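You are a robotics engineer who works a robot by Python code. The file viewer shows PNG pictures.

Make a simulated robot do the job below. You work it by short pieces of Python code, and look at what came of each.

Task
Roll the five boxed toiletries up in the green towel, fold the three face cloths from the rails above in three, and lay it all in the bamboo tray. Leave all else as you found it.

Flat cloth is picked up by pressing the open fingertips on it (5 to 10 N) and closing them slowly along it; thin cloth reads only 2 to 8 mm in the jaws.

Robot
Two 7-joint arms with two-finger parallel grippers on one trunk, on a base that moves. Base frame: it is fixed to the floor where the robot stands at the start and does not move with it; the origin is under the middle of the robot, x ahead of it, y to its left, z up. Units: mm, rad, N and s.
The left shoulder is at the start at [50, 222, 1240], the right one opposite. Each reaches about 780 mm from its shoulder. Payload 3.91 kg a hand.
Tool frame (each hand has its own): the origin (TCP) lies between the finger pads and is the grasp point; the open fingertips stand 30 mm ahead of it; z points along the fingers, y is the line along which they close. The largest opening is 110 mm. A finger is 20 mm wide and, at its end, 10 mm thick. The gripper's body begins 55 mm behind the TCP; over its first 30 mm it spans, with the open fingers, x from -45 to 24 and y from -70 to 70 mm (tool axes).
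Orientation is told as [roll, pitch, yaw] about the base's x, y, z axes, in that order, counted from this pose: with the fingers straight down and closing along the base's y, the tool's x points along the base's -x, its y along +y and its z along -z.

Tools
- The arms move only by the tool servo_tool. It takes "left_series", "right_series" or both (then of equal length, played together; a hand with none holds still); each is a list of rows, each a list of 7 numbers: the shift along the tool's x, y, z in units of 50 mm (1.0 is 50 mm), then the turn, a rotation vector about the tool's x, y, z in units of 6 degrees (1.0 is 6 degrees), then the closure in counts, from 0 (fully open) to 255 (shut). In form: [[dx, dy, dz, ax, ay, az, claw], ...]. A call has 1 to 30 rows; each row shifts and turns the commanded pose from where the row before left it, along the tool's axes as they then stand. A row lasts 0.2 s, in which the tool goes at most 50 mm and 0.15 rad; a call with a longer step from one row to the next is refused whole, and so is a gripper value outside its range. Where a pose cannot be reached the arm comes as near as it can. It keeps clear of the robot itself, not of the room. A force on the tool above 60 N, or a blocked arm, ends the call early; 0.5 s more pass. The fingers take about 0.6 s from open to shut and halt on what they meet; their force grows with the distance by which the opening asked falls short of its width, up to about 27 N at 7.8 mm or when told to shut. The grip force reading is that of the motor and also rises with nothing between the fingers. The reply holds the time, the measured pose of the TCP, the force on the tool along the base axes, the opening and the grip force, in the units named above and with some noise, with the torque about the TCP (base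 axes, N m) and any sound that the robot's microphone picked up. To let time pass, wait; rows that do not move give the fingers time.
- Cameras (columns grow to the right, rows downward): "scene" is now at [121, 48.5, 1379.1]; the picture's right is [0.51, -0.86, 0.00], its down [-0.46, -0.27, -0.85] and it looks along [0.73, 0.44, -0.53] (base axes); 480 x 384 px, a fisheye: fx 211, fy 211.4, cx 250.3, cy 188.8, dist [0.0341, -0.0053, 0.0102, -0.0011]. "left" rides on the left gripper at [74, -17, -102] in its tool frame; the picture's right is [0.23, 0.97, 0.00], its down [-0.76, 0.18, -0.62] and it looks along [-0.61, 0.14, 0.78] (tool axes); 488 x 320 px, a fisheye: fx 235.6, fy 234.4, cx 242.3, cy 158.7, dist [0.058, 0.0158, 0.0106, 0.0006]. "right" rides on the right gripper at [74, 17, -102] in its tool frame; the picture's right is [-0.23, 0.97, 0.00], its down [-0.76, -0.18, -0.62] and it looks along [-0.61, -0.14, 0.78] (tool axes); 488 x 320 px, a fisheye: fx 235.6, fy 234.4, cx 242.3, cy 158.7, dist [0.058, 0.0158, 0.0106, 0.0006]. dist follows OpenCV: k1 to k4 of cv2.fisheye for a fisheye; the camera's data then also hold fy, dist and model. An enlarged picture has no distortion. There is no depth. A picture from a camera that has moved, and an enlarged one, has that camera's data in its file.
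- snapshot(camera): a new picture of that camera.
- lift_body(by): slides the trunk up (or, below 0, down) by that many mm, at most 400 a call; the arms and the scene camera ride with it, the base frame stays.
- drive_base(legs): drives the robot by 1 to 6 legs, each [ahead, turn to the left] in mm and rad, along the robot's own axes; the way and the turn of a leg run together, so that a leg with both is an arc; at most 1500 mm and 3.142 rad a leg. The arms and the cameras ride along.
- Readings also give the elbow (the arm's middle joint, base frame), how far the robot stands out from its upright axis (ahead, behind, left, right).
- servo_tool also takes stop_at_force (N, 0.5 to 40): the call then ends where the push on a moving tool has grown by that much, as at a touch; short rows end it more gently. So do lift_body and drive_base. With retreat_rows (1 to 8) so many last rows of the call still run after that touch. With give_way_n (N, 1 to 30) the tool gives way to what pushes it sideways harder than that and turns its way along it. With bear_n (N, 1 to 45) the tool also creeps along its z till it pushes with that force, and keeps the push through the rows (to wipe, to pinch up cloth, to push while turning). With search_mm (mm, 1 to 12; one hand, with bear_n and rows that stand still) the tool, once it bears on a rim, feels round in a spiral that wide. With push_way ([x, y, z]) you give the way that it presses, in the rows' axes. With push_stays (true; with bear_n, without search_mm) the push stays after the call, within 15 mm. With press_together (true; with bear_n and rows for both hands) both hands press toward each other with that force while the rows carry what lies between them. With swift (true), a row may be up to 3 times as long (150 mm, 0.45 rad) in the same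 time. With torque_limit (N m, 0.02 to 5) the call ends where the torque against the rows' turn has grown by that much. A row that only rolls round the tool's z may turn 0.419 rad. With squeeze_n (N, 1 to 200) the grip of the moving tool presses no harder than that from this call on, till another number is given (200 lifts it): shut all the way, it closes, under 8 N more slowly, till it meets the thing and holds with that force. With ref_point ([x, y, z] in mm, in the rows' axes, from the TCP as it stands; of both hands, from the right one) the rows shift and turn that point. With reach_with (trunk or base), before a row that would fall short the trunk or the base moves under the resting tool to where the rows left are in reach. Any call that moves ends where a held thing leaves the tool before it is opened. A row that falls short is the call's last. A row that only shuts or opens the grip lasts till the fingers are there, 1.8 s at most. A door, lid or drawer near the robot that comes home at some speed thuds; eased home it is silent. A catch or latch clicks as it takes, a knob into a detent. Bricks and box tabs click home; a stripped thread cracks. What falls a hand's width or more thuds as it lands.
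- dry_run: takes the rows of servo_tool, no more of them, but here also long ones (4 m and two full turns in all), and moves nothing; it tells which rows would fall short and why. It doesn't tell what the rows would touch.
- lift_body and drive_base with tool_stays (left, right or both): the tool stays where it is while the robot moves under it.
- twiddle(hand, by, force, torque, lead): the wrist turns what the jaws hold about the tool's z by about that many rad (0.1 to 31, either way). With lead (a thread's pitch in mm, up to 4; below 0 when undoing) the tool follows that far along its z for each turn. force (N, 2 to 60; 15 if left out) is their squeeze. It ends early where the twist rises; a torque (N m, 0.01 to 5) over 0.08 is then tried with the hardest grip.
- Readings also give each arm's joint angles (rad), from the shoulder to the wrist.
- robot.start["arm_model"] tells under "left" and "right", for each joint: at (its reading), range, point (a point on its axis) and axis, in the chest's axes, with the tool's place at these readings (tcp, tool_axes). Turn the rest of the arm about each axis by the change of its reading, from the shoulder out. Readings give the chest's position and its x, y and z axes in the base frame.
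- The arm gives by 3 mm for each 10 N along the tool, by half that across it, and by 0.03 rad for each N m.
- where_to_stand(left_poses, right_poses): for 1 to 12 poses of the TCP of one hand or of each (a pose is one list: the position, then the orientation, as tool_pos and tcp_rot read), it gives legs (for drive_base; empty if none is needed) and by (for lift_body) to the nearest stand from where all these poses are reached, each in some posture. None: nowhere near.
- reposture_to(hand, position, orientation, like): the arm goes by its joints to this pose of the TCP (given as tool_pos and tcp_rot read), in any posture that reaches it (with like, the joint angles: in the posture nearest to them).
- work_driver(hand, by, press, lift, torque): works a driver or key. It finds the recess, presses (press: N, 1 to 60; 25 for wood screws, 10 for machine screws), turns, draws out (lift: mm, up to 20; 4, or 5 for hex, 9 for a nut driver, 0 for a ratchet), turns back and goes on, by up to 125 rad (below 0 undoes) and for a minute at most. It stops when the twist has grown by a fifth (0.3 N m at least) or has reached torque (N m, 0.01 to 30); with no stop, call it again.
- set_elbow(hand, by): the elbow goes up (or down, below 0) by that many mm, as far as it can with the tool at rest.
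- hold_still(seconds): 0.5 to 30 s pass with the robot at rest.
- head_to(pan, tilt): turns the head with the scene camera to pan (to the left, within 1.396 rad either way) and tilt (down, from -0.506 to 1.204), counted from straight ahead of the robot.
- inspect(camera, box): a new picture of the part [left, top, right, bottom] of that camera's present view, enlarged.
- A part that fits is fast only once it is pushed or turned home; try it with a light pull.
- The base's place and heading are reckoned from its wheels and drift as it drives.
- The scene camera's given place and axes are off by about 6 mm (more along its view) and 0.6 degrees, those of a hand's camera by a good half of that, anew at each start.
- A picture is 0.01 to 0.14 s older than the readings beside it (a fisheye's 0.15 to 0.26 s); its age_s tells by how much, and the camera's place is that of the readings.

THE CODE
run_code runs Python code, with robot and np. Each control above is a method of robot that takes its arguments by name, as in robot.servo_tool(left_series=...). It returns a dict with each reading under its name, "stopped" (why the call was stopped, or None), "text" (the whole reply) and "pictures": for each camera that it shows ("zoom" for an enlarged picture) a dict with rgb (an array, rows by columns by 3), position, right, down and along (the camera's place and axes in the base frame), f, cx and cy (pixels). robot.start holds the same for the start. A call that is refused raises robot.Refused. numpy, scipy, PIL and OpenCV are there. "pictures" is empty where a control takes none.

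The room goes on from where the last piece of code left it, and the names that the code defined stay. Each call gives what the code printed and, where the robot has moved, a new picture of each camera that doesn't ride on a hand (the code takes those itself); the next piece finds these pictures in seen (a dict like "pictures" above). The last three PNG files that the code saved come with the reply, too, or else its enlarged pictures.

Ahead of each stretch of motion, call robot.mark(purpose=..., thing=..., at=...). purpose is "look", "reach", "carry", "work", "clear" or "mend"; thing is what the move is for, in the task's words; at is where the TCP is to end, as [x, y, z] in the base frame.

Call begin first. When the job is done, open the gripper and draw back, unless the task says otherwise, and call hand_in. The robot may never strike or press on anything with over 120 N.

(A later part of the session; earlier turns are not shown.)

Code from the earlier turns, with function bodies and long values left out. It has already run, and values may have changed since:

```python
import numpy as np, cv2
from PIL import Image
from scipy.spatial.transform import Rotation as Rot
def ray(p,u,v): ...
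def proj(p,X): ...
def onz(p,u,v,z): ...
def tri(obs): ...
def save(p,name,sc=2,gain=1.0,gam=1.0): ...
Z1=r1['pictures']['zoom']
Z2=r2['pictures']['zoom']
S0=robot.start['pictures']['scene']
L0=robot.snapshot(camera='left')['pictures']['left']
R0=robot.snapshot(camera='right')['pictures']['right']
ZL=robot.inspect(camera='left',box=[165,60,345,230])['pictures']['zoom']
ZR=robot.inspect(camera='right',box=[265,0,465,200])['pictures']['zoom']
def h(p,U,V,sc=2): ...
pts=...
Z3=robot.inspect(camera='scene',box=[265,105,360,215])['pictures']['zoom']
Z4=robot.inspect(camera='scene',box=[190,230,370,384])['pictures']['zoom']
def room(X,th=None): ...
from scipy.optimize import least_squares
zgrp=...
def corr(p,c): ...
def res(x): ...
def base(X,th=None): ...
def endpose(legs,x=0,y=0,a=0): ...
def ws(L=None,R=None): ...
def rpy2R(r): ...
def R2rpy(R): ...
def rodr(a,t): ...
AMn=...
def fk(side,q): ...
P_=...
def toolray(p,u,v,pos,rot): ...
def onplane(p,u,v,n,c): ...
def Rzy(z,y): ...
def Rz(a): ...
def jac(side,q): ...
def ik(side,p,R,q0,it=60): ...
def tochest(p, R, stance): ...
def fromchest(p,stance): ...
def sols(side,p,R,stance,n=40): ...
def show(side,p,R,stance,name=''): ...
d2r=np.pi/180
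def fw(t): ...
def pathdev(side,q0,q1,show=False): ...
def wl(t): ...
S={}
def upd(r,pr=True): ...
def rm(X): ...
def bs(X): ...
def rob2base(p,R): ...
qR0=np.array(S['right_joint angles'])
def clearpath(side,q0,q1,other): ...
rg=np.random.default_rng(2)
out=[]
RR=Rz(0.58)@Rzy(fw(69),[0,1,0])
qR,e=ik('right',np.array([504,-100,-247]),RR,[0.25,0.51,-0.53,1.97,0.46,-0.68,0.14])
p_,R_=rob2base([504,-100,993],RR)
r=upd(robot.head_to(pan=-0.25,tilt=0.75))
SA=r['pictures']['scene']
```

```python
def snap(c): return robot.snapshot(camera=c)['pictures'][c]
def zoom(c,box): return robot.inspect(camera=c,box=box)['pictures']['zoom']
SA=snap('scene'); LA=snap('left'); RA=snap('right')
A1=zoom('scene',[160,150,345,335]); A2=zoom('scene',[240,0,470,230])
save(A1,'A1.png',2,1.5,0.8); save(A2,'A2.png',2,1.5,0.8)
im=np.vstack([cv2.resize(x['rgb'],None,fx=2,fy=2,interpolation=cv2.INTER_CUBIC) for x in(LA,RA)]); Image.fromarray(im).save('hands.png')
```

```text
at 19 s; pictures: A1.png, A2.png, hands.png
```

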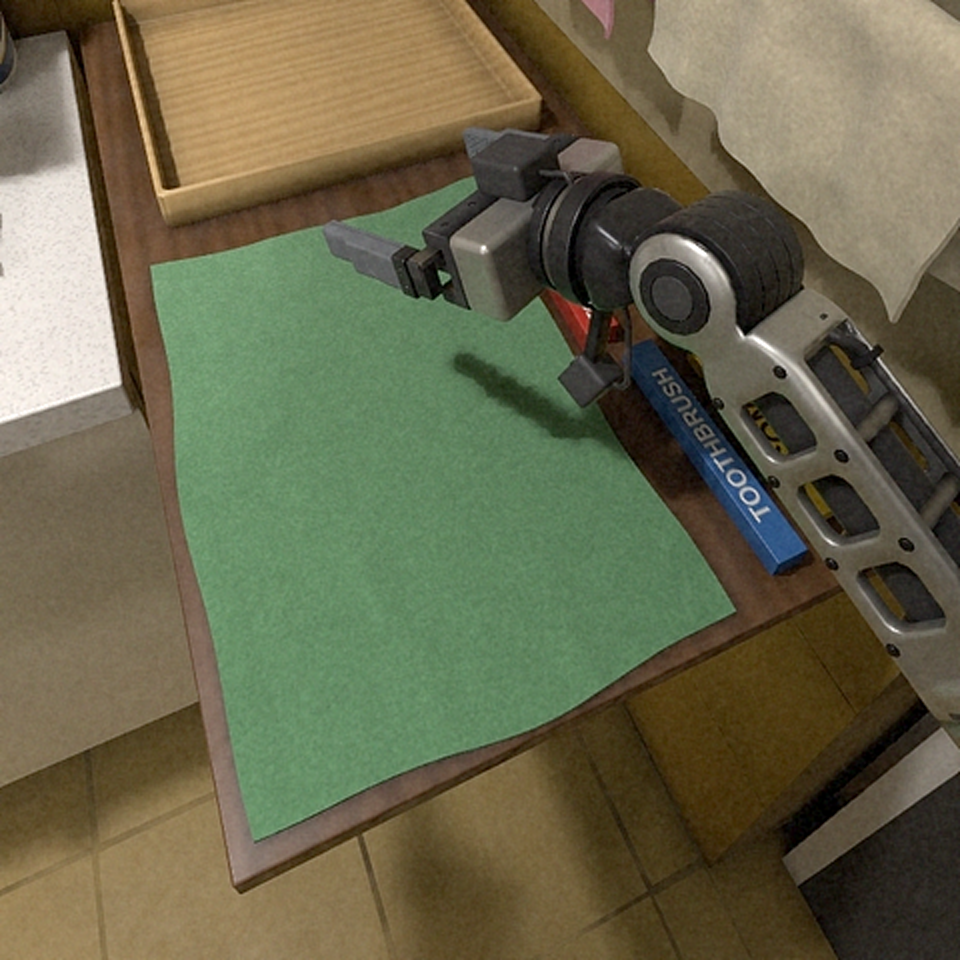

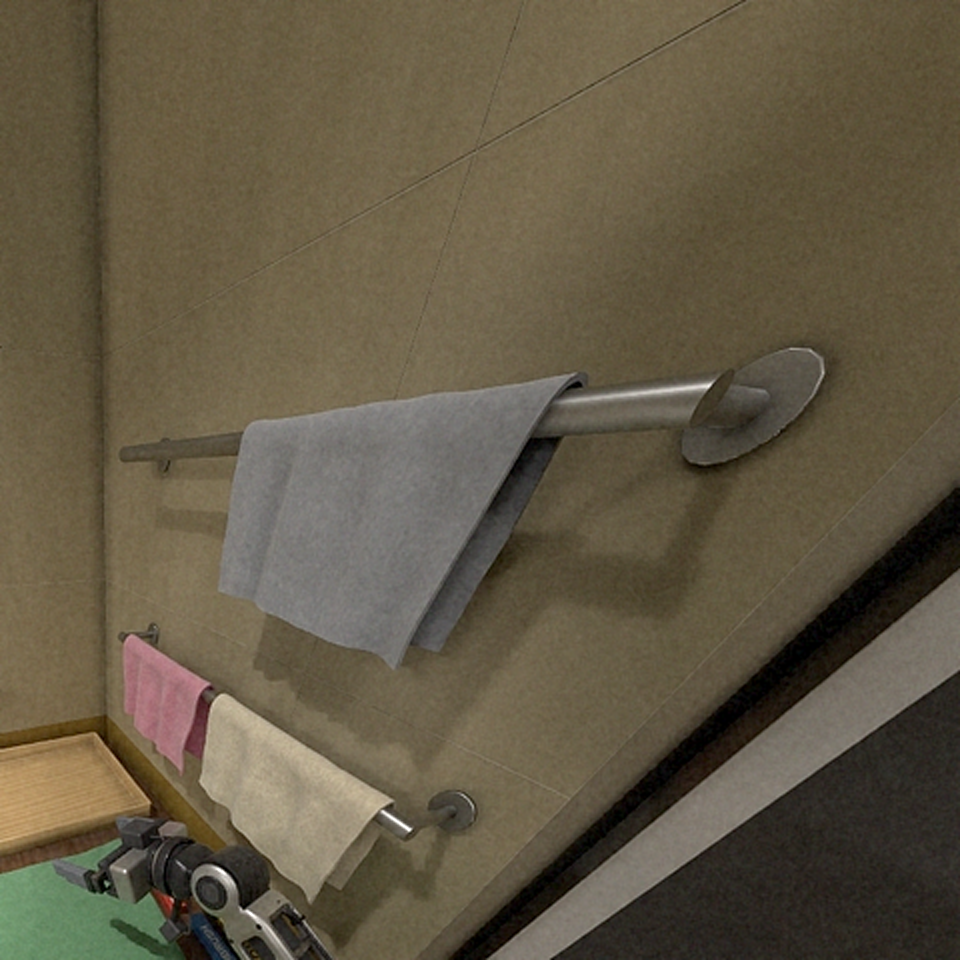

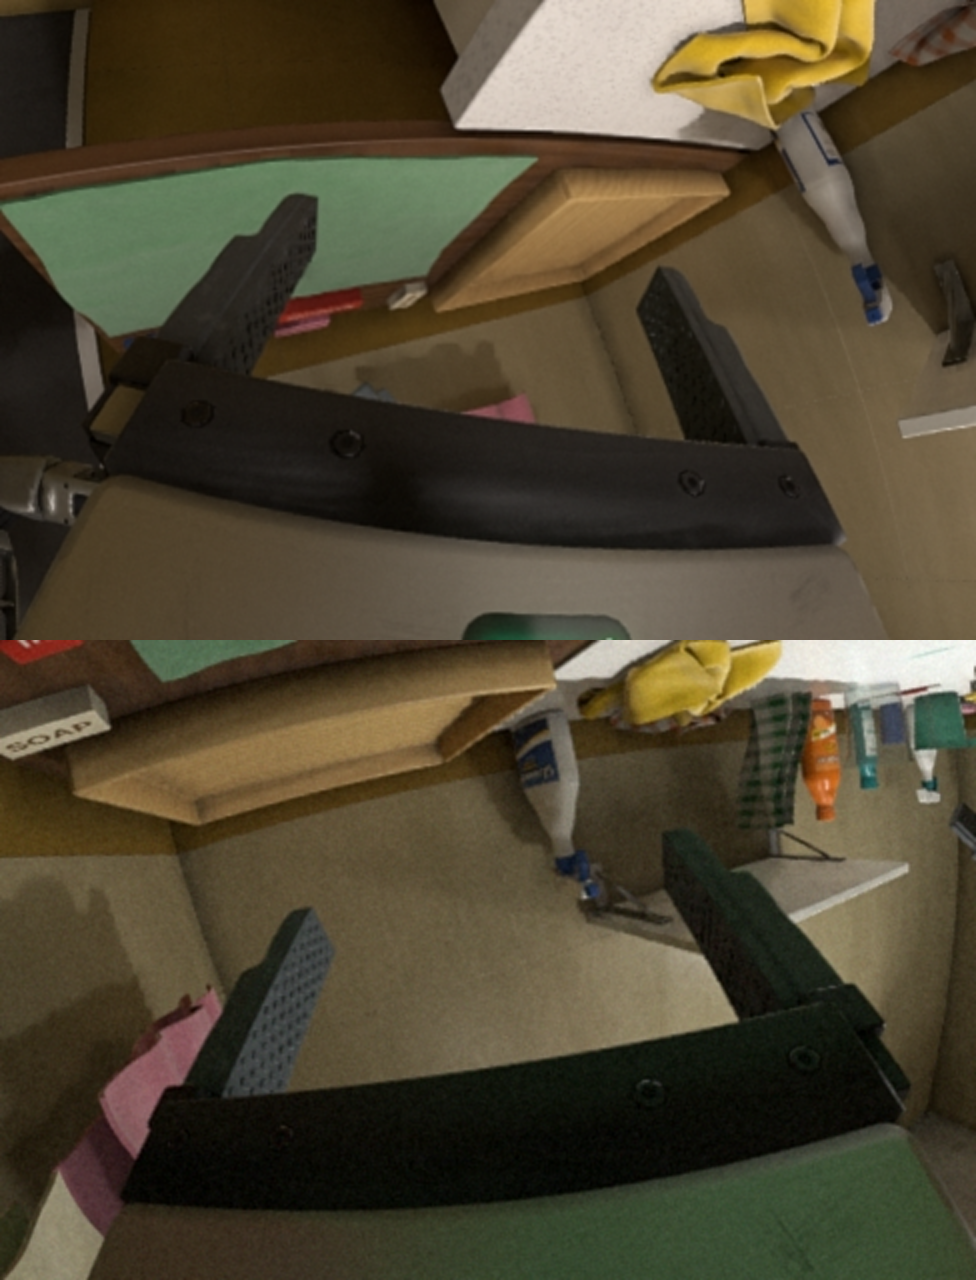

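```python
for p in (Z1,Z2,Z3,Z4,S0): p['cam']='scene'; p['stn']=0
for p in (ZL,L0): p['cam']='left'; p['stn']=0
for p in (ZR,R0): p['cam']='right'; p['stn']=0
for p in (A1,A2,SA): p['cam']='scene'; p['stn']=1
LA['cam']='left'; LA['stn']=1; RA['cam']='right'; RA['stn']=1
OB={k:list(v) for k,v in P_.items()} if False else None
OB={k:list(v) for k,v in pts.items()}
OB['t1']=[h(Z4,189,571),h(ZR,128,207)]
OB['t2']=[h(Z4,409,544),h(ZL,262,4),h(ZR,2,373),h(A1,650,893)]
OB['wc']=[h(Z4,465,544),h(ZL,202,26),h(A1,709,865)]
OB['door']=[h(Z4,541,590),h(ZL,113,11),h(A1,800,884)]
OB['counter']=[h(Z1,106,472),h(ZR,622,452),h(A1,122,385),h(LA,456,127)]
OB['rail']=[h(Z3,545,624),h(A2,410,833)]
OB['rail up']=[h(Z2,549,220),h(A2,713,399)]
OB['rail up far']=[h(Z2,211,230),h(A2,122,455)]
OB['rail far']=[h(Z3,145,173),h(A2,121,637)]
OB['plate up']=[h(Z2,678,222),h(A2,753,406)]
OB['plate']=[h(Z3,720,605),h(A2,452,811)]
OB['cream FN']=[h(Z3,392,885),h(ZL,136,573),h(ZR,167,675),h(A1,893,323),h(A2,309,907)]
OB['cream BN']=[h(Z3,487,860),h(ZL,77,594),h(ZR,137,706),h(A2,343,889)]
OB['pink FN']=[h(Z3,208,566),h(A1,609,40),h(A2,181,769)]
OB['pink FF']=[h(Z3,128,398),h(A2,124,712)]
OB['grey FN']=[h(Z2,390,512),h(A2,396,670)]
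OB['grey FF']=[h(Z2,276,421),h(A2,219,590)]
OB['grey BN']=[h(Z2,453,492),h(A2,441,651)]
OB['towel NL']+=[h(A1,257,841),h(LA,2,204)]
OB['towel NR']+=[h(A1,736,611),h(LA,107,337)]
OB['towel FL']+=[h(A1,150,266),h(LA,537,157)]
OB['towel FR']+=[h(LA,427,274),h(RA,163,42)]
OB['table NL']+=[h(A1,235,884)]
OB['tray NL top']+=[h(A1,159,196),h(LA,566,201),h(RA,555,48)]
OB['tray NR top']+=[h(A1,541,97),h(LA,437,311),h(RA,75,155)]
OB['tray FL top']+=[h(LA,727,195),h(RA,443,127)]
OB['tray FR top']=[h(Z1,522,165),h(A2,97,733),h(LA,585,282),h(RA,199,185)]
OB['brush NR']+=[h(A1,806,551)]
OB['brush NL']=[h(Z1,641,734),h(A1,780,560),h(ZL,207,352)]
OB['brush FL']=[h(Z1,575,534),h(A1,631,349),h(ZL,326,539)]
OB['brush FR']=[h(Z1,603,532),h(ZL,299,549)]
zgrp['tray FR top']='r'
CI={'scene':0,'left':1,'right':2}
def ccorr(p,Cm,od=None):
    c=Cm[CI[p['cam']]]; B=np.stack([p['right'],p['down'],p['along']],1)
    B2=B@Rot.from_rotvec(c[3:6]).as_matrix(); pos=np.array(p['position'])+B@c[:3]
    if od is not None and p.get('stn')==0:
        M=Rz(od[2]); B2=M@B2; pos=M@pos+[od[0],od[1],0]
    q=dict(p); q['right'],q['down'],q['along']=B2.T; q['position']=pos; return q
names=list(OB)
def res(x,rep=False):
    Cm=x[:18].reshape(3,6); zt,zr=x[18:20]; od=x[20:23]; X=x[23:].reshape(-1,3); r=[]; cache={}
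    for i,n in enumerate(names):
        es=[]
        for p,u,v in OB[n]:
            if id(p) not in cache: cache[id(p)]=ccorr(p,Cm,od)
            q=cache[id(p)]; e=(proj(q,X[i])[0]-[u,v])*(0.4 if n.startswith('tray') else 1)/1.0
            r+=list(e); es.append(round(float(np.hypot(*e)),1))
        g=zgrp.get(n)
        if g: r.append((X[i,2]-{'c':zt+3,'t':zt,'f':0,'r':zr}[g])/0.7)
        if rep: print(n,rm(X[i]),es)
    r+=list(Cm[0,:3]/4)+list(Cm[0,3:]/0.007)
    for j in(1,2): r+=list(Cm[j,:3]/2.2)+list(Cm[j,3:]/0.004)
    r+=[od[0]/15,od[1]/15,od[2]/0.03]
    return np.array(r)
x0=np.r_[np.zeros(18),825,865,0,0,0,np.array([tri(OB[n])[0] for n in names]).ravel()]
s=least_squares(res,x0,loss='soft_l1',x_scale='jac')
CM=s.x[:18].reshape(3,6); OD=s.x[20:23]
print(np.round(CM,4).tolist(), s.x[18:20], OD.round(4).tolist(), s.cost)
XX=dict(zip(names,s.x[23:].reshape(-1,3)))
d=XX['table NL']-XX['table NR']; print('TH',np.arctan2(d[1],d[0])-np.pi/2)
for a,b in(('rail far','rail'),('rail up far','rail up')):
    d=XX[a]-XX[b]; print(np.arctan2(d[1],d[0]))
_=res(s.x,True)
```

```text
[[-1.1814, 1.9152, 5.0216, 0.0032, -0.0018, -0.0115], [0.1146, -0.4121, -0.0756, 0.0031, -0.0067, 0.0042], [1.3807, -2.2697, 1.4428, 0.0027, -0.0018, 0.0025]] [829.9 869.7] [-7.6097, -3.2587, 0.0018] 29.31165883207447
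TH 0.6411558503281438
0.6490028812441576
0.6430939061977288
towel NL [531.3 110.2 833. ] [0.1, 0.4, 0.2, 0.4, 0.1]
towel NR [ 529.3 -170.8  833.1] [0.2, 0.4, 0.3, 0.6, 2.3]
towel FL [933.4 102.  832.9] [0.4, 0.9, 0.2, 1.2, 0.9]
towel FR [ 932.8 -181.   832.9] [0.3, 0.6, 0.5, 0.4]
table NL [519.  123.5 829.8] [0.2, 0.6, 0.3, 0.5]
table NR [ 517.3 -310.8  829.9] [0.5, 1.2, 0.6]
tray NL top [971.3  80.8 869.7] [0.3, 0.4, 0.6, 0.5, 0.8, 0.6]
tray NR top [ 969.4 -264.7  869.7] [0.6, 0.5, 0.7, 0.4, 0.3]
tray FL top [1301.    76.2  869.7] [0.4, 0.2, 0.4, 0.8]
comb NR [ 553.5 -274.1  841.5] [0.3, 0.5, 0.5]
comb FR [ 692.9 -275.7  842.4] [0.3, 0.5, 1.2]
brush NR [ 539.5 -226.1  844.1] [0.5, 0.4, 1.2, 0.5]
soap FL [ 946.1 -220.7  844.7] [0.1, 0.1]
t1 [489.5  74.5   0. ] [0.6, 0.9]
t2 [ 491.5 -236.    -0. ] [0.5, 0.7, 0.9, 1.0]
wc [ 484.6 -316.4   -0. ] [0.7, 0.2, 0.4]
door [ 426.  -407.5    0. ] [0.5, 0.2, 0.7]
counter [831.2 138.3 827.9] [1.5, 0.5, 0.5, 0.1]
rail [ 531.8 -254.7 1149.1] [0.0, 0.1]
rail up [ 529.8 -253.  1381.6] [0.7, 0.6]
rail up far [1120.  -254.2 1381.1] [0.3, 0.5]
rail far [1110.  -252.3 1149.3] [0.2, 0.6]
plate up [ 536.7 -309.7 1382.2] [0.2, 0.2]
plate [ 537.6 -312.2 1150.1] [0.0, 0.0]
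cream FN [ 567.7 -239.1 1025.2] [1.0, 2.2, 0.5, 1.6, 2.0]
cream BN [ 561.1 -269.5 1039.8] [0.3, 0.0, 0.3, 0.9]
pink FN [ 840.1 -238.7 1020. ] [0.0, 0.6, 3.6]
pink FF [1074.9 -244.3 1022.1] [0.1, 0.3]
grey FN [ 593.6 -239.2 1258.3] [0.0, 0.1]
grey FF [ 829.  -246.4 1265.6] [0.4, 0.7]
grey BN [ 586.4 -266.5 1269.6] [0.2, 0.2]
tray FR top [1299.  -267.6  869.7] [0.1, 0.2, 0.3, 0.2]
brush NL [ 539.2 -204.8  845.4] [0.5, 2.2, 0.9]
brush FL [ 705.  -201.4  849.9] [0.2, 0.7, 1.3]
brush FR [ 706.  -222.   849.3] [0.3, 0.3]
at 19 s; pictures: none, as the robot has not moved
```

```python
TH=0.643; ZT=830.
def cc(p): return ccorr(p,CM,OD)
def rz(p,U,V,z,sc=2): return rm(onz(*h(cc(p),U,V,sc),z))
BX={'brush':dict(top=[(641,734),(678,731),(603,532),(575,534)],bot=[(640,751),(676,749)]),
'comb':dict(top=[(702,711),(750,709),(683,548),(641,550)],bot=[(700,724),(748,722)]),
'paste':dict(top=[(538,514),(573,513),(551,421),(519,422)],bot=[(538,534),(572,532)]),
'cap':dict(top=[(651,513),(696,512),(665,443),(624,445)],bot=[(650,528),(694,526)]),
'soap':dict(top=[(539,376),(613,377),(610,354),(537,353)],bot=[(539,388),(612,389)])}
for n,b in BX.items():
    B=[rz(Z1,*x,ZT) for x in b['bot']]
    hs=[min(np.arange(5,35,.25),key=lambda H:np.linalg.norm((rz(Z1,*b['top'][i],ZT+H)-B[i])[:2])) for i in(0,1)]
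    H=np.mean(hs); T=np.array([rz(Z1,*x,ZT+H) for x in b['top']])
    a=(T[2]+T[3]-T[0]-T[1])/2; w=(T[0]+T[3]-T[1]-T[2])/2
    b.update(c=T.mean(0),H=H); print(n,'H',hs,'c',T.mean(0),'du',np.linalg.norm(a).round(1),'ang',np.degrees(np.arctan2(a[1],a[0])).round(1),'dv',np.linalg.norm(w).round(1),np.degrees(np.arctan2(-w[0],w[1])).round(1))
for n,H,c in(('brush',18,[(207,352),(179,365),(299,549),(326,539)]),('comb',12,[(166,391),(131,404),(228,553),(263,541)]),('paste',20,[(361,550),(331,560),(385,662),(415,654)]),('cap',14,[(266,582),(230,595),(279,664),(313,652)]),('soap',14,[(422,722),(351,734),(360,760),(429,747)])):
    T=np.array([rz(ZL,*x,ZT+H) for x in c]); print(n,T.mean(0),np.linalg.norm((T[2]+T[3]-T[0]-T[1])/2).round(1),np.linalg.norm((T[0]+T[3]-T[1]-T[2])/2).round(1))
for n in names: print(n,rm(XX[n]))
```

```text
brush H [np.float64(14.25), np.float64(15.25)] c [ 625.5 -213.   844.8] du 171.2 ang 0.8 dv 20.8 0.9
comb H [np.float64(11.25), np.float64(11.0)] c [ 625.  -259.4  841.1] du 139.4 ang -0.4 dv 29.1 -1.4
paste H [np.float64(18.5), np.float64(17.5)] c [ 785.5 -194.4  848. ] du 111.4 ang -3.0 dv 25.3 -2.0
cap H [np.float64(13.75), np.float64(13.0)] c [ 770.1 -278.1  843.4] du 81.8 ang -0.5 dv 32.6 -1.5
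soap H [np.float64(12.25), np.float64(12.25)] c [ 928.8 -248.6  842.2] du 36.6 ang -8.7 dv 63.5 -6.0
brush [ 622.6 -211.6  848. ] 169.5 22.3
comb [ 623.5 -259.3  842. ] 139.7 28.5
paste [ 781.2 -194.2  850. ] 111.7 25.2
cap [ 768.  -276.8  844. ] 79.7 31.5
soap [ 926.9 -246.9  844. ] 32.4 62.5
towel NL [531.1 111.3 833. ]
towel NR [ 529.6 -169.7  833.1]
towel FL [933.2 103.8 832.9]
towel FR [ 933.1 -179.1  832.9]
table NL [518.7 124.5 829.8]
table NR [ 517.9 -309.7  829.9]
tray NL top [971.1  82.7 869.7]
tray NR top [ 969.9 -262.7  869.7]
tray FL top [1300.8   78.8  869.7]
comb NR [ 554.1 -273.   841.5]
comb FR [ 693.5 -274.3  842.4]
brush NR [ 540.  -225.   844.1]
soap FL [ 946.6 -218.8  844.7]
t1 [489.3  75.5   0. ]
t2 [ 492. -235.   -0.]
wc [ 485.2 -315.4   -0. ]
door [ 426.8 -406.6    0. ]
counter [831.  140.  827.9]
rail [ 532.4 -253.6 1149.1]
rail up [ 530.3 -252.  1381.6]
rail up far [1120.6 -251.9 1381.1]
rail far [1110.5 -250.1 1149.3]
plate up [ 537.4 -308.7 1382.2]
plate [ 538.2 -311.1 1150.1]
cream FN [ 568.2 -237.9 1025.2]
cream BN [ 561.7 -268.4 1039.8]
pink FN [ 840.5 -237.1 1020. ]
pink FF [1075.4 -242.2 1022.1]
grey FN [ 594.1 -238.  1258.3]
grey FF [ 829.5 -244.7 1265.6]
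grey BN [ 586.9 -265.4 1269.6]
tray FR top [1299.5 -265.   869.7]
brush NL [ 539.6 -203.8  845.4]
brush FL [ 705.4 -200.   849.9]
brush FR [ 706.5 -220.6  849.3]
at 19 s; pictures: none, as the robot has not moved
```

```python
from scipy.interpolate import PchipInterpolator
from scipy.spatial.transform import Slerp
def pose(side): return rm(S[side+'_tool_pos']), Rz(-TH)@rpy2R(S[side+'_tcp_rot'])
def stance():
    c=rm(S['chest position']); ax=np.array(S['chest axes'])[0]
    return (c[0],c[1],S['robot x, y, heading'][2]-TH,c[2])
def claw(w): return float(np.clip(255*(1-w/110.),0,255))
OPEN={'left':110.,'right':110.}
def plan(W,v=40.,w=0.13,nmin=2,ease=True):
    """W: {side:[(p,R,opening),...]} equal counts; returns {side:[(p,R,open)] per row}"""
    sides=list(W); K={s_:[pose(s_)+(OPEN[s_],)]+[(np.array(a,float),b,c) for a,b,c in W[s_]] for s_ in sides}
    n=len(K[sides[0]]); vs=np.broadcast_to(v,(n-1,)); T=[0]
    for i in range(1,n):
        d=max(max(np.linalg.norm(K[s_][i][0]-K[s_][i-1][0])/vs[i-1],Rot.from_matrix(K[s_][i][1]@K[s_][i-1][1].T).magnitude()/w) for s_ in sides)
        T.append(T[-1]+max(d,0.3))
    T=np.array(T); N=max(nmin,int(np.ceil(T[-1]+(1.5 if ease else 0))))
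    while True:
        vel=np.ones(N)
        if ease and N>=4: vel[0]=.45; vel[1]=.85; vel[-1]=.35; vel[-2]=.75
        t=np.cumsum(vel)/vel.sum()*T[-1]; t[-1]=T[-1]; out={}; ok=True
        for s_ in sides:
            Pp=np.array([k[0] for k in K[s_]]); Pi=PchipInterpolator(T,Pp)(t)
            Ri=Slerp(T,Rot.from_matrix(np.array([k[1] for k in K[s_]])))(t).as_matrix(); Oi=np.interp(t,T,[k[2] for k in K[s_]])
            out[s_]=list(zip(Pi,Ri,Oi)); pv=K[s_][0]
            for q in out[s_]:
                if np.linalg.norm(q[0]-pv[0])>49 or Rot.from_matrix(q[1]@pv[1].T).magnitude()>0.147: ok=False
                pv=q
        if ok: return out
        N+=1
def torows(side,seq,start=None):
    p,R=pose(side) if start is None else start; rows=[]
    for q,Rq,o in seq:
        rows.append(list(R.T@(q-p)/50)+list(Rot.from_matrix(R.T@Rq).as_rotvec()/(6*d2r))+[claw(o)]); p,R=q,Rq
    return [[float(x) for x in r_] for r_ in rows]
OBST={'wall':([485,-900,0],[1400,-313,2500]),'door':([-500,-900,0],[430,-402,2500]),'table':([518,-313,800],[1330,124,830]),
 'cream':([562,-272,1020],[820,-236,1163]),'pink':([838,-272,1018],[1095,-236,1163]),'grey':([586,-272,1256],[845,-236,1396]),
 'rail':([530,-313,1138],[1120,-243,1160]),'rail2':([530,-313,1371],[1120,-243,1392]),'counter':([830,139,0],[1330,2000,829]),
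 'trayN':([970,-264,830],[979,82,870]),'trayL':([970,73,830],[1301,82,870]),'trayR':([970,-264,830],[1301,-255,870]),'bottle':([1180,130,828],[1300,260,1100]),'yellow':([930,170,828],[1100,380,890])}
def handpts(side,o):
    sy=-1 if side=='left' else 1; c=max(55,o/2+15); L=[]
    for y in(-1,1):
        L+=[('tip',[x,y*yy,30],0) for x in(-10,10) for yy in(o/2,o/2+10)]+[('fing',[x,y*(o/2+14),z],0) for x in(-10,10) for z in(5,-25)]
        L+=[('bar',[x,y*55,z],0) for x in(-24,24) for z in(-55,-105)]+[('car',[x,y*c,-52],0) for x in(-12,12)]+[('box',[-45,y*18,z],0) for z in(-55,-90)]
    L+=[('cam',[76,17*sy,-104],20),('stalk',[50,17*sy,-115],12),('flange',[0,0,-125],36),('neck',[0,0,-155],34),('wrist',[0,0,-190],46)]
    return L
def bdist(X,b): 
    lo,hi=np.array(b[0]),np.array(b[1]); d=np.maximum(lo-X,X-hi); return np.linalg.norm(np.maximum(d,0))+min(d.max(),0)
def bodypts(side,p,R,o,q,stn):
    L=[(n,p+R@np.array(x,float),r_) for n,x,r_ in handpts(side,o)]
    P=fromchest(fk(side,q)[2],stn)
    L+=[('fore',P[3]+(P[5]-P[3])*t,40) for t in(.25,.5,.75)]+[('elbow',P[3],50)]+[('upper',P[1]+(P[3]-P[1])*t,55) for t in(.3,.65)]
    return L
def check(seqs,stn=None,q0=None,lim=25,skip=()):
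    stn=stn or stance(); res_={}
    for side,seq in seqs.items():
        q=np.array(S[side+'_joint angles']) if q0 is None else q0[side]; worst={}; em=0; mg=9; lo,hi=AMn[side]['rng'].T
        for i,(p,R,o) in enumerate(seq):
            q,e=ik(side,*tochest(p,R,stn),q); em=max(em,e); mg=min(mg,(q-lo).min(),(hi-q).min())
            for n,X,r_ in bodypts(side,p,R,o,q,stn):
                for k,b in OBST.items():
                    if k in skip: continue
                    d=bdist(X,b)-r_
                    if d<lim and d<worst.get((n,k),(99,))[0]: worst[(n,k)]=(round(float(d),1),i)
        print(side,'rows',len(seq),'ikerr',round(em,4),'margin',round(mg,2),'q',q.round(2).tolist(),'elbow',fromchest(fk(side,q)[2][3],stn).round()); print('    ',worst); res_[side]=q
    return res_
def run(seqs,hold=0,pr=True,**kw):
    rows={s_:torows(s_,q) for s_,q in seqs.items()}
    for s_ in rows: rows[s_]+=[[0,0,0,0,0,0,rows[s_][-1][6]]]*hold
    n=len(next(iter(rows.values()))); k=int(np.ceil(n/30)); m=int(np.ceil(n/k))
    for i in range(0,n,m):
        r=robot.servo_tool(**{s_+'_series':x[i:i+m] for s_,x in rows.items()},**kw)
        for s_,x in rows.items(): OPEN[s_]=110*(1-x[i:i+m][-1][6]/255)
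        upd(r,False)
        if r['stopped']: break
    upd(r,pr)
    if pr: print('   err',{s_:(pose(s_)[0]-q[-1][0]).round(1).tolist() for s_,q in seqs.items()})
    return r
def dry(seqs):
    rows={s_:torows(s_,q) for s_,q in seqs.items()}
    print('dry:',robot.dry_run(**{s_+'_series':x[:30] for s_,x in rows.items()})['text'])
def mark(purpose,thing,p): robot.mark(purpose=purpose,thing=thing,at=[float(x) for x in bs(p)])
def tcp_for(c,R,zlow,o=30):
    """TCP such that the fingertip's lowest corner is at height zlow and the tip's middle is over c (u,v)"""
    low=min((R@np.array([x,y,30.]))[2] for x in(-10,10) for y in(-o/2-10,o/2+10))
    t=R@np.array([0,0,25.]); return np.array([c[0]-t[0],c[1]-t[1],zlow-low])
print(stance())
Rb=Rz(0.8*d2r)@Rzy(fw(35),[0,1,0]); Pb=tcp_for([624,-212],Rb,ZT+3); print(Pb)
sq=plan({'right':[([670,-150,950],Rz(0.2)@Rzy(fw(48),[0,1,0]),70),(Pb+[-22,0,40],Rb,34)]})
check(sq); dry(sq)
```

```text
(np.float64(284.4513567286857), np.float64(97.14255326688698), -0.15100000000000002, np.float64(1240.2))
[ 609.7 -212.2  863.3]
right rows 8 ikerr 0.0001 margin 0.18 q [-0.37, 0.41, 0.05, 2.33, 0.37, -1.31, 0.09] elbow [ 202. -235.  979.]
     {('wrist', 'cream'): (19.3, 3), ('bar', 'cream'): (2.5, 5), ('flange', 'cream'): (10.4, 5), ('neck', 'cream'): (22.7, 4), ('box', 'cream'): (17.0, 6)}
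dry: every row is in reach
at 19 s; pictures: scene
```

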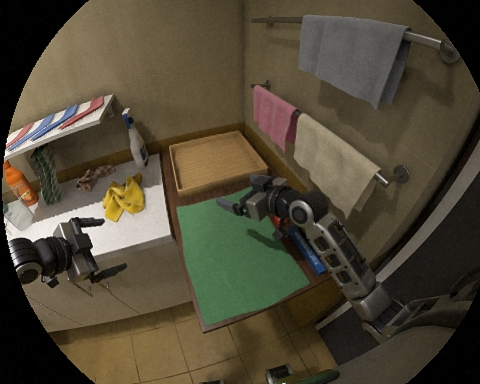

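```python
sq=plan({'right':[([625,-140,925],Rz(0.12)@Rzy(fw(44),[0,1,0]),55),(Pb+[-16,0,30],Rb,34)]})
check(sq)
mark('reach','toothbrush box',Pb)
r=run(sq)
def overlay(p,pts,name,sc=2,gain=1.2,gam=0.85,lines=()):
    im=np.clip((p['rgb']/255.*gain),0,1)**gam*255
    im=cv2.resize(im.astype(np.uint8),None,fx=sc,fy=sc,interpolation=cv2.INTER_CUBIC); q=cc(p)
    for X in pts:
        u,v=(proj(q,bs(X))[0]+.5)*sc-.5; cv2.drawMarker(im,(int(round(u)),int(round(v))),(255,0,255),cv2.MARKER_CROSS,9,1)
    for L in lines:
        L=np.array(L,float); XX_=np.vstack([np.linspace(L[i],L[i+1],12) for i in range(len(L)-1)])
        uv=(proj(q,np.array([bs(x) for x in XX_]))+.5)*sc-.5; cv2.polylines(im,[np.round(uv*8).astype(np.int32)],False,(0,255,255),1,cv2.LINE_AA,3)
    if name: Image.fromarray(im).save(name)
    return im
def snap(c):
    p=robot.snapshot(camera=c)['pictures'][c]; p['cam']=c; return p
def zoom(c,box):
    p=robot.inspect(camera=c,box=[int(x) for x in box])['pictures']['zoom']; p['cam']=c; return p
def rect(c,du,dv,z,ang=0):
    M=Rz(ang*d2r); return [np.array([c[0],c[1],z])+M@[a*du/2,b*dv/2,0] for a,b in((-1,-1),(1,-1),(1,1),(-1,1),(-1,-1))]
BOX={'brush':((624,-212),170,21,15,.8),'comb':((624,-259.4),140,28.5,11,-.4),'paste':((783,-194),111,25,18,-3),'cap':((769,-277),80,32,13.5,-.5),'soap':((928,-248),34,63,12,-7)}
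def boxlines(): return [rect(b[0],b[1],b[2],ZT+b[3],b[4]) for b in BOX.values()]
RB=snap('right'); _=overlay(RB,[],'RB.png',lines=boxlines())
```

```text
right rows 8 ikerr 0.0001 margin 0.17 q [-0.36, 0.36, 0.05, 2.29, 0.35, -1.29, 0.05] elbow [ 206. -224.  973.]
     {('bar', 'cream'): (16.5, 5), ('flange', 'cream'): (16.1, 7)}
t=21.2 stopped=None base=[172.5, 244.1, 0.492] chest z=1240.0
left: p=[715.8 277.4 995.4] z=[0.54, -0.47, -0.7] y=[0.84, 0.28, 0.46] F=[ 0.5  1.  -0.4] open=109.9 gf=0.0 elbow=[ 440.  592. 1177.]
     q=[0.13, 1.38, -0.51, 2.3, 0.87, -0.68, -0.28]
right: p=[ 593.5 -211.7  893.3] z=[0.58, 0.01, -0.82] y=[-0.02, 1.0, 0.0] F=[-0.   2.  -0.3] open=34.0 gf=0.0 elbow=[ 206. -223.  972.]
     q=[-0.35, 0.36, 0.04, 2.29, 0.35, -1.29, 0.04]
  | right joints allow a turn about the tool's z of: [0.873, -4.189]
   err {'right': [-0.2, 0.5, -0.0]}
at 21 s; pictures: scene, RB.png
```

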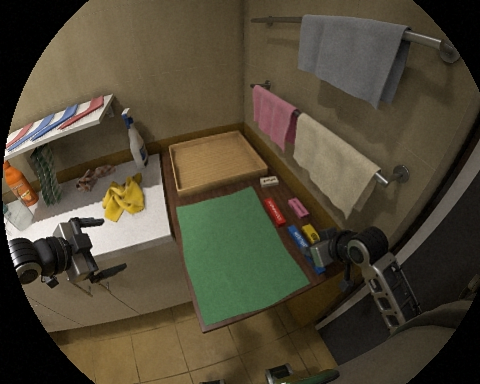

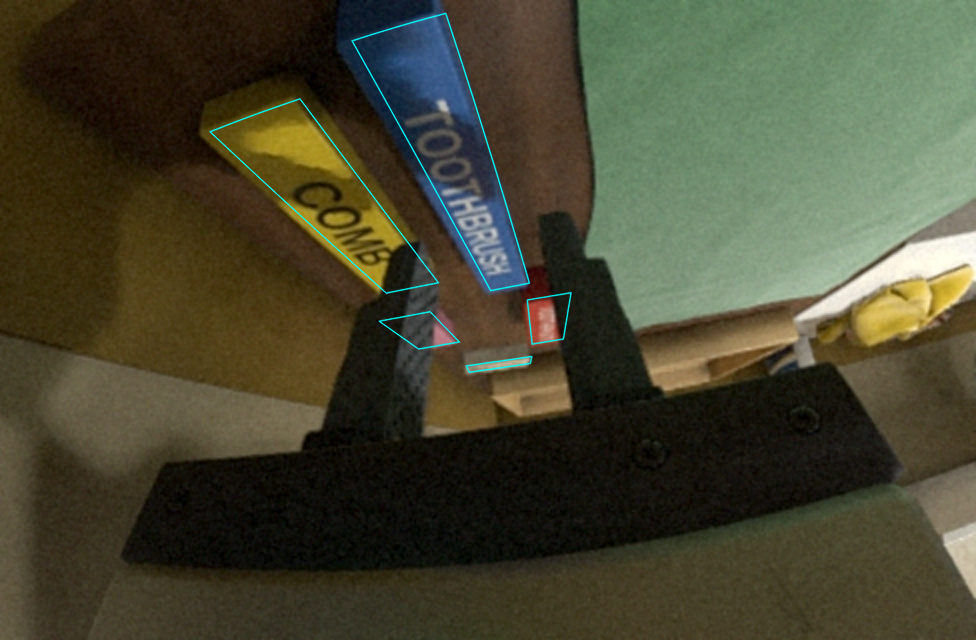

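```python
Pb=tcp_for([624,-212.7],Rb,ZT+3)
sq=plan({'right':[(Pb,Rb,34)]},v=18); r=run(sq,pr=False); print(pose('right')[0],S['right_wrist_force'],r['stopped'])
def grip(sides,w=0,n=1,**kw):
    r=robot.servo_tool(**{s_+'_series':[[0,0,0,0,0,0,claw(w)]]*n for s_ in sides},**kw)
    for s_ in sides: OPEN[s_]=w
    return upd(r,False)
r=grip(['right'],0,squeeze_n=15); upd(r)
# plan the carry
VC=-34.
Rp=Rz(np.pi/2)@Rzy(fw(35),[0,1,0]); Pp=tcp_for([766,VC],Rp,ZT+3+3.5); print(Pp)
sq=plan({'right':[(Pb+[-2,10,24],Rb,0),([640,-110,900],Rz(0.3)@Rb,0),([715,-50,905],Rz(1.0)@Rb,0),(Pp+[0,0,22],Rp,0)]})
check(sq); dry(sq)
```

```text
[ 610.1 -213.3  863.3] [-1.1, -0.6, -0.3] None
t=23.4 stopped=None base=[172.5, 244.1, 0.492] chest z=1240.0
left: p=[715.9 277.4 995.4] z=[0.54, -0.47, -0.7] y=[0.84, 0.28, 0.46] F=[ 0.4  1.2 -0.4] open=109.9 gf=0.1 elbow=[ 440.  591. 1177.]
     q=[0.13, 1.38, -0.51, 2.3, 0.87, -0.68, -0.28]
right: p=[ 610.  -213.2  863.2] z=[0.57, 0.01, -0.82] y=[-0.02, 1.0, -0.0] F=[-1.2  0.1 -0.1] open=21.1 gf=13.0 elbow=[ 219. -219.  967.]
     q=[-0.31, 0.34, -0.0, 2.16, 0.32, -1.22, 0.02]
  | right joints allow a turn about the tool's z of: [0.873, -4.189]
[766.  -48.3 866.8]
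right rows 15 ikerr 0.0 margin 0.25 q [0.68, 0.24, -0.55, 1.2, 1.1, -1.54, -1.29] elbow [ 485. -220. 1023.]
     {('tip', 'table'): (21.5, 0), ('flange', 'cream'): (15.9, 0), ('neck', 'cream'): (18.0, 0), ('wrist', 'cream'): (22.4, 0), ('fore', 'cream'): (-7.3, 14)}
dry: every row is in reach
at 23 s; pictures: scene
```

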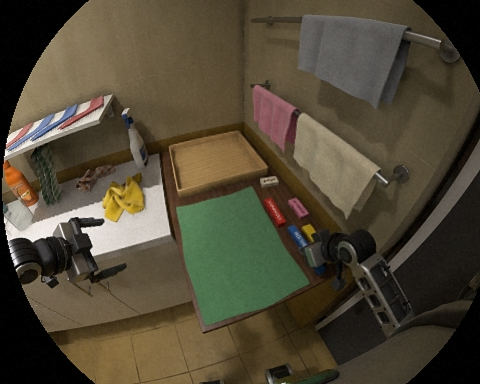

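```python
Rp=Rz(-np.pi/2)@Rzy(fw(35),[0,1,0]); Pp=tcp_for([766,VC],Rp,ZT+3+3.5); print(Pp)
sq=plan({'right':[(Pb+[-2,10,24],Rb,0),([650,-120,900],Rz(-0.55)@Rb,0),(Pp+[0,0,22],Rp,0)]})
check(sq); dry(sq)
```

```text
[766.  -19.7 866.8]
right rows 15 ikerr 0.0001 margin 0.02 q [0.72, -0.38, -0.51, 0.84, -0.5, -1.89, 1.93] elbow [ 508.  -41. 1046.]
     {('tip', 'table'): (21.8, 0), ('flange', 'cream'): (16.0, 0), ('neck', 'cream'): (18.2, 0), ('wrist', 'cream'): (22.6, 0)}
dry: every row is in reach
at 23 s; pictures: scene
```

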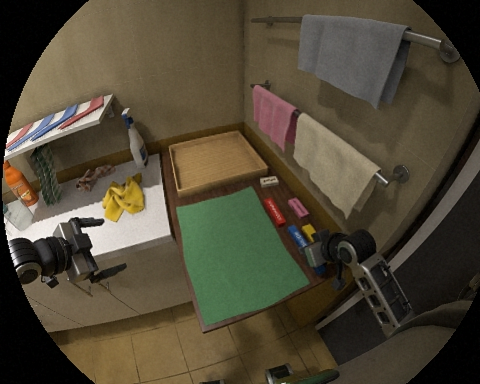

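```python
def swivel(side,q,dz):
    q=np.array(q,float); p,R,P,A=fk(side,q); z0=P[3][2]
    for i in range(400):
        _,_,P,J=jac(side,q); n=np.linalg.svd(J)[2][-1]
        g=(fk(side,q+1e-3*n)[2][3][2]-P[3][2])/1e-3; err=z0+dz-P[3][2]
        if abs(err)<0.3 or abs(g)<8: break
        q,_=ik(side,p,R,q+n*np.clip(err/g,-.03,.03))
    return q
Rp=Rz(np.pi/2)@Rzy(fw(35),[0,1,0]); Pp=tcp_for([766,VC],Rp,ZT+3+3.5)
sq=plan({'right':[(Pb+[-2,10,24],Rb,0),([640,-110,900],Rz(0.3)@Rb,0),([715,-50,900],Rz(1.0)@Rb,0),(Pp+[0,0,18],Rp,0)]})
for dz in(0,-5,-8,-11,-14):
    q=swivel('right',S['right_joint angles'],dz); print(dz,fromchest(fk('right',q)[2][3],stance()).round(),q.round(2).tolist()); check(sq,q0={'right':q})
```

```text
0 [ 221. -219.  967.] [-0.31, 0.34, -0.0, 2.16, 0.32, -1.22, 0.02]
right rows 15 ikerr 0.0 margin 0.25 q [0.67, 0.24, -0.56, 1.19, 1.1, -1.53, -1.3] elbow [ 485. -219. 1023.]
     {('tip', 'table'): (21.5, 0), ('flange', 'cream'): (15.9, 0), ('neck', 'cream'): (18.0, 0), ('wrist', 'cream'): (22.4, 0), ('fore', 'cream'): (-7.0, 14)}
-5 [ 222. -203.  962.] [-0.31, 0.29, 0.03, 2.16, 0.31, -1.23, -0.04]
right rows 15 ikerr 0.0 margin 0.25 q [0.66, 0.22, -0.52, 1.19, 1.07, -1.55, -1.31] elbow [ 484. -214. 1020.]
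     {('tip', 'table'): (21.5, 0), ('flange', 'cream'): (15.9, 0), ('neck', 'cream'): (18.0, 0), ('wrist', 'cream'): (22.4, 0), ('fore', 'cream'): (-2.7, 14)}
-8 [ 223. -192.  959.] [-0.3, 0.24, 0.05, 2.16, 0.3, -1.25, -0.08]
right rows 15 ikerr 0.0 margin 0.25 q [0.65, 0.2, -0.49, 1.19, 1.04, -1.57, -1.32] elbow [ 483. -209. 1018.]
     {('tip', 'table'): (21.5, 0), ('flange', 'cream'): (15.9, 0), ('neck', 'cream'): (18.0, 0), ('wrist', 'cream'): (22.4, 0), ('fore', 'cream'): (0.7, 14)}
-11 [ 225. -179.  956.] [-0.3, 0.2, 0.08, 2.16, 0.29, -1.26, -0.13]
right rows 15 ikerr 0.0 margin 0.25 q [0.64, 0.18, -0.45, 1.19, 1.01, -1.59, -1.33] elbow [ 482. -204. 1015.]
     {('tip', 'table'): (21.5, 0), ('flange', 'cream'): (15.9, 0), ('neck', 'cream'): (18.0, 0), ('wrist', 'cream'): (22.4, 0), ('fore', 'cream'): (4.5, 14)}
-14 [ 228. -164.  953.] [-0.3, 0.14, 0.11, 2.16, 0.28, -1.28, -0.18]
right rows 15 ikerr 0.0 margin 0.25 q [0.63, 0.16, -0.41, 1.19, 0.97, -1.61, -1.34] elbow [ 482. -198. 1013.]
     {('tip', 'table'): (21.5, 0), ('flange', 'cream'): (15.9, 0), ('neck', 'cream'): (18.0, 0), ('wrist', 'cream'): (22.4, 0), ('fore', 'cream'): (9.4, 14)}
at 23 s; pictures: none, as the robot has not moved
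```

```python
mark('carry','toothbrush box',Pp)
r=upd(robot.set_elbow(hand='right',by=-14),False); print(rm(S['right_elbow']))
sq=plan({'right':[(Pb+[-2,10,24],Rb,0),([640,-110,900],Rz(0.3)@Rb,0),([715,-50,900],Rz(1.0)@Rb,0),(Pp+[0,0,12],Rp,0)]})
check(sq); r=run(sq)
RB=snap('right'); _=overlay(RB,[],'RB.png',lines=[rect((766,VC),21,170,ZT+3+15+12.5)])
Zs=zoom('scene',[170,160,350,340]); _=overlay(Zs,[],'Zs.png',gain=1.5,lines=boxlines()[1:])
```

```text
[ 223.7 -170.1  954. ]
right rows 15 ikerr 0.0 margin 0.25 q [0.63, 0.17, -0.43, 1.17, 0.98, -1.58, -1.35] elbow [ 481. -199. 1013.]
     {('tip', 'table'): (18.5, 14), ('flange', 'cream'): (16.0, 0), ('neck', 'cream'): (18.1, 0), ('wrist', 'cream'): (22.5, 0), ('fore', 'cream'): (8.1, 14)}
t=27.6 stopped=None base=[172.5, 244.1, 0.492] chest z=1240.6
left: p=[715.8 277.3 995.4] z=[0.54, -0.47, -0.7] y=[0.84, 0.28, 0.46] F=[-0.   0.5 -0.2] open=109.9 gf=0.1 elbow=[ 440.  591. 1178.]
     q=[0.13, 1.38, -0.51, 2.3, 0.87, -0.68, -0.28]
right: p=[767.2 -50.  880. ] z=[0.0, 0.58, -0.82] y=[-1.0, 0.0, -0.0] F=[-1.4 -0.4  1.2] open=20.8 gf=16.1 elbow=[ 481. -200. 1015.]
     q=[0.64, 0.17, -0.44, 1.16, 0.99, -1.58, -1.35]
  | right joints allow a turn about the tool's z of: [4.538, -1.745]
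   err {'right': [1.2, -1.7, 1.2]}
at 28 s; pictures: scene, RB.png, Zs.png
```

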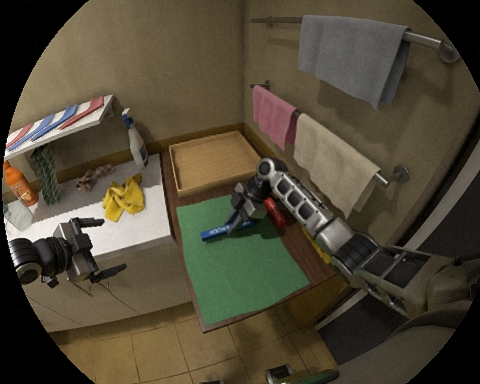

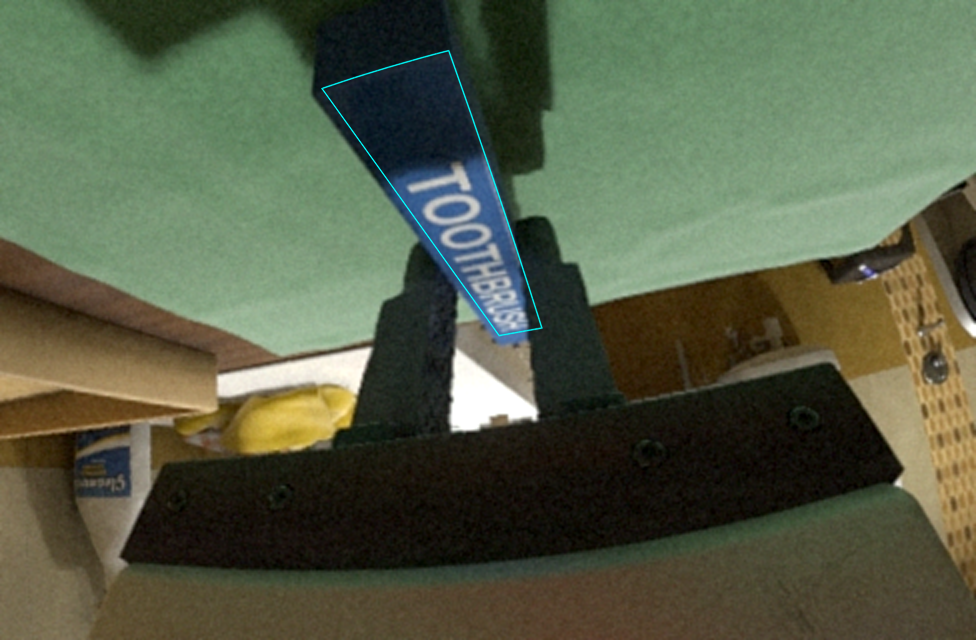

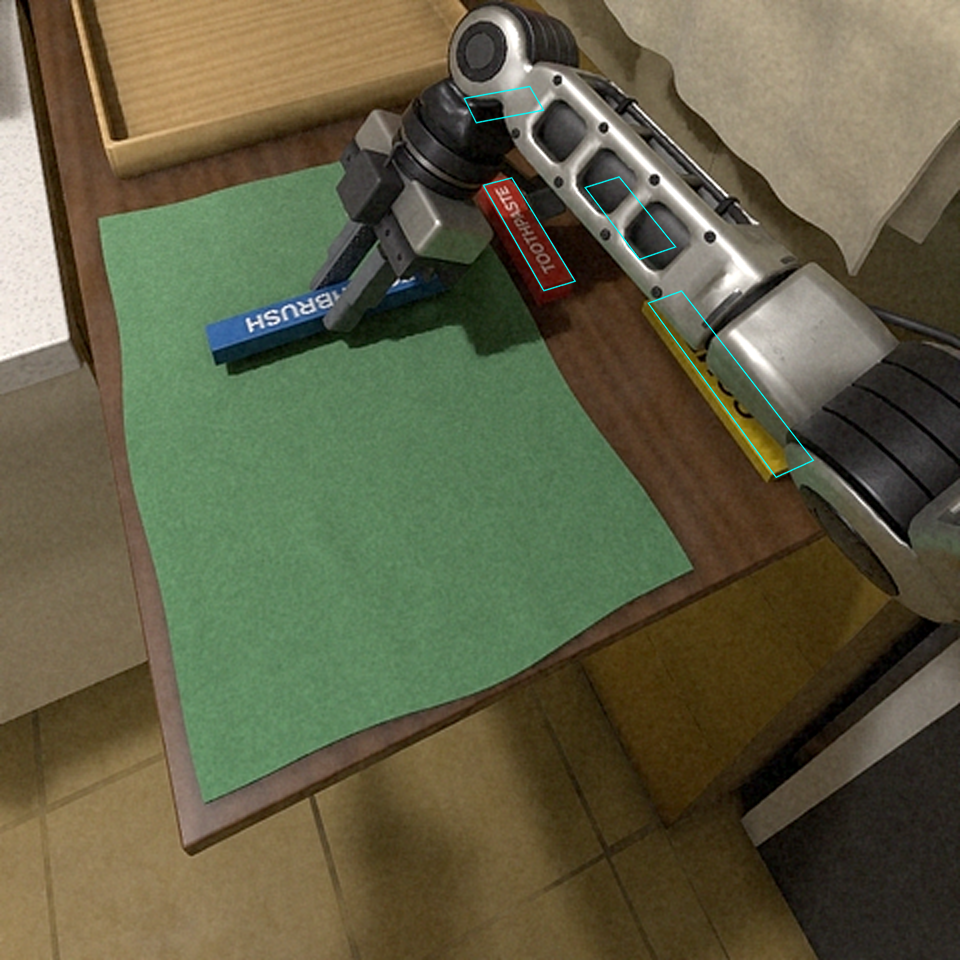

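```python
sq=plan({'right':[(Pp+[0,0,0.5],Rp,0)]},v=10); r=run(sq,pr=False); print(pose('right')[0],S['right_wrist_force'],r['stopped'])
mark('clear','toothbrush box',Pp+[0,0,30])
r=grip(['right'],34); print(S['right_opening'])
Rc=Rz(-10*d2r)@Rzy(fw(38),[0,1,0]); Pc=tcp_for([620,-255],Rc,ZT+2.5); print(Pc)
sq=plan({'right':[(Pp+[0,-8,28],Rp,36),([700,-60,900],Rz(0.9)@Rb,46),([610,-130,895],Rz(0.1)@Rb,48),(Pc+[-14,12,24],Rc,48)]})
q=check(sq); dry(sq)
check({'right':[(Pc,Rc,48)]},q0=q)
```

```text
[766. -48. 867.] [-0.4, -0.3, 0.3] None
34.0
[ 604.8 -252.3  862.3]
right rows 17 ikerr 0.0 margin 0.2 q [-0.39, 0.21, 0.15, 2.27, 0.23, -1.23, 0.05] elbow [ 199. -180.  965.]
     {('fore', 'cream'): (1.9, 1), ('wrist', 'cream'): (24.2, 1), ('flange', 'cream'): (23.4, 16), ('bar', 'wall'): (21.1, 16), ('car', 'wall'): (22.4, 16)}
dry: every row is in reach
right rows 1 ikerr 0.0 margin 0.36 q [-0.35, 0.22, 0.14, 2.15, 0.25, -1.15, 0.03] elbow [ 209. -184.  962.]
     {('tip', 'table'): (2.5, 0), ('tip', 'wall'): (22.6, 0), ('fing', 'wall'): (21.3, 0), ('fing', 'table'): (22.2, 0), ('bar', 'wall'): (9.1, 0), ('car', 'wall'): (10.4, 0)}
at 29 s; pictures: scene
```

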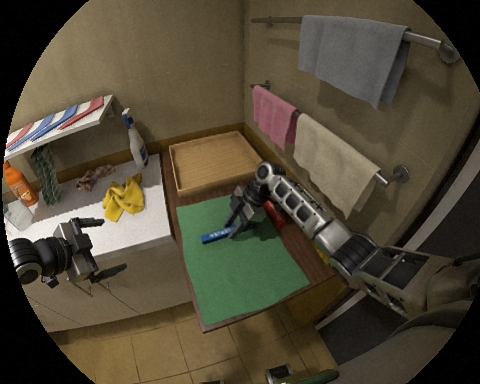

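```python
sq=plan({'right':[(Pp+[0,4,26],Rp,36),([700,-52,898],Rz(0.9)@Rb,46),([610,-130,895],Rz(0.1)@Rb,48),(Pc+[-14,8,22],Rc,48)]})
check(sq); mark('reach','comb box',Pc)
r=run(sq)
RB=snap('right'); _=overlay(RB,[],'RB.png',lines=boxlines()[1:]+[[[485,-313,830],[900,-313,830]],[[485,-313,700],[485,-313,1000]]])
Zs=zoom('scene',[170,160,350,340]); _=overlay(Zs,[],'Zs.png',gain=1.5,lines=boxlines()[1:]+[rect((766,VC),21,170,ZT+18)])
```

```text
right rows 17 ikerr 0.0 margin 0.2 q [-0.39, 0.22, 0.16, 2.26, 0.24, -1.22, 0.04] elbow [ 198. -182.  965.]
     {('fore', 'cream'): (8.2, 0), ('flange', 'cream'): (24.1, 16), ('tip', 'table'): (24.5, 16), ('bar', 'wall'): (17.1, 16), ('car', 'wall'): (18.4, 16)}
t=32.9 stopped=None base=[172.5, 244.1, 0.492] chest z=1240.2
left: p=[715.8 277.4 995.4] z=[0.54, -0.47, -0.7] y=[0.84, 0.28, 0.46] F=[-0.   0.6 -1.3] open=109.9 gf=0.1 elbow=[ 440.  592. 1177.]
     q=[0.13, 1.38, -0.51, 2.3, 0.87, -0.68, -0.28]
right: p=[ 590.  -243.7  883.1] z=[0.61, -0.11, -0.79] y=[0.18, 0.98, 0.0] F=[-0.   0.1 -2.1] open=46.2 gf=0.1 elbow=[ 200. -168.  961.]
     q=[-0.38, 0.17, 0.17, 2.26, 0.23, -1.22, -0.0]
  | right joints allow a turn about the tool's z of: [0.524, -4.363]
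   err {'right': [-0.9, 0.6, -1.2]}
at 33 s; pictures: scene, RB.png, Zs.png
```

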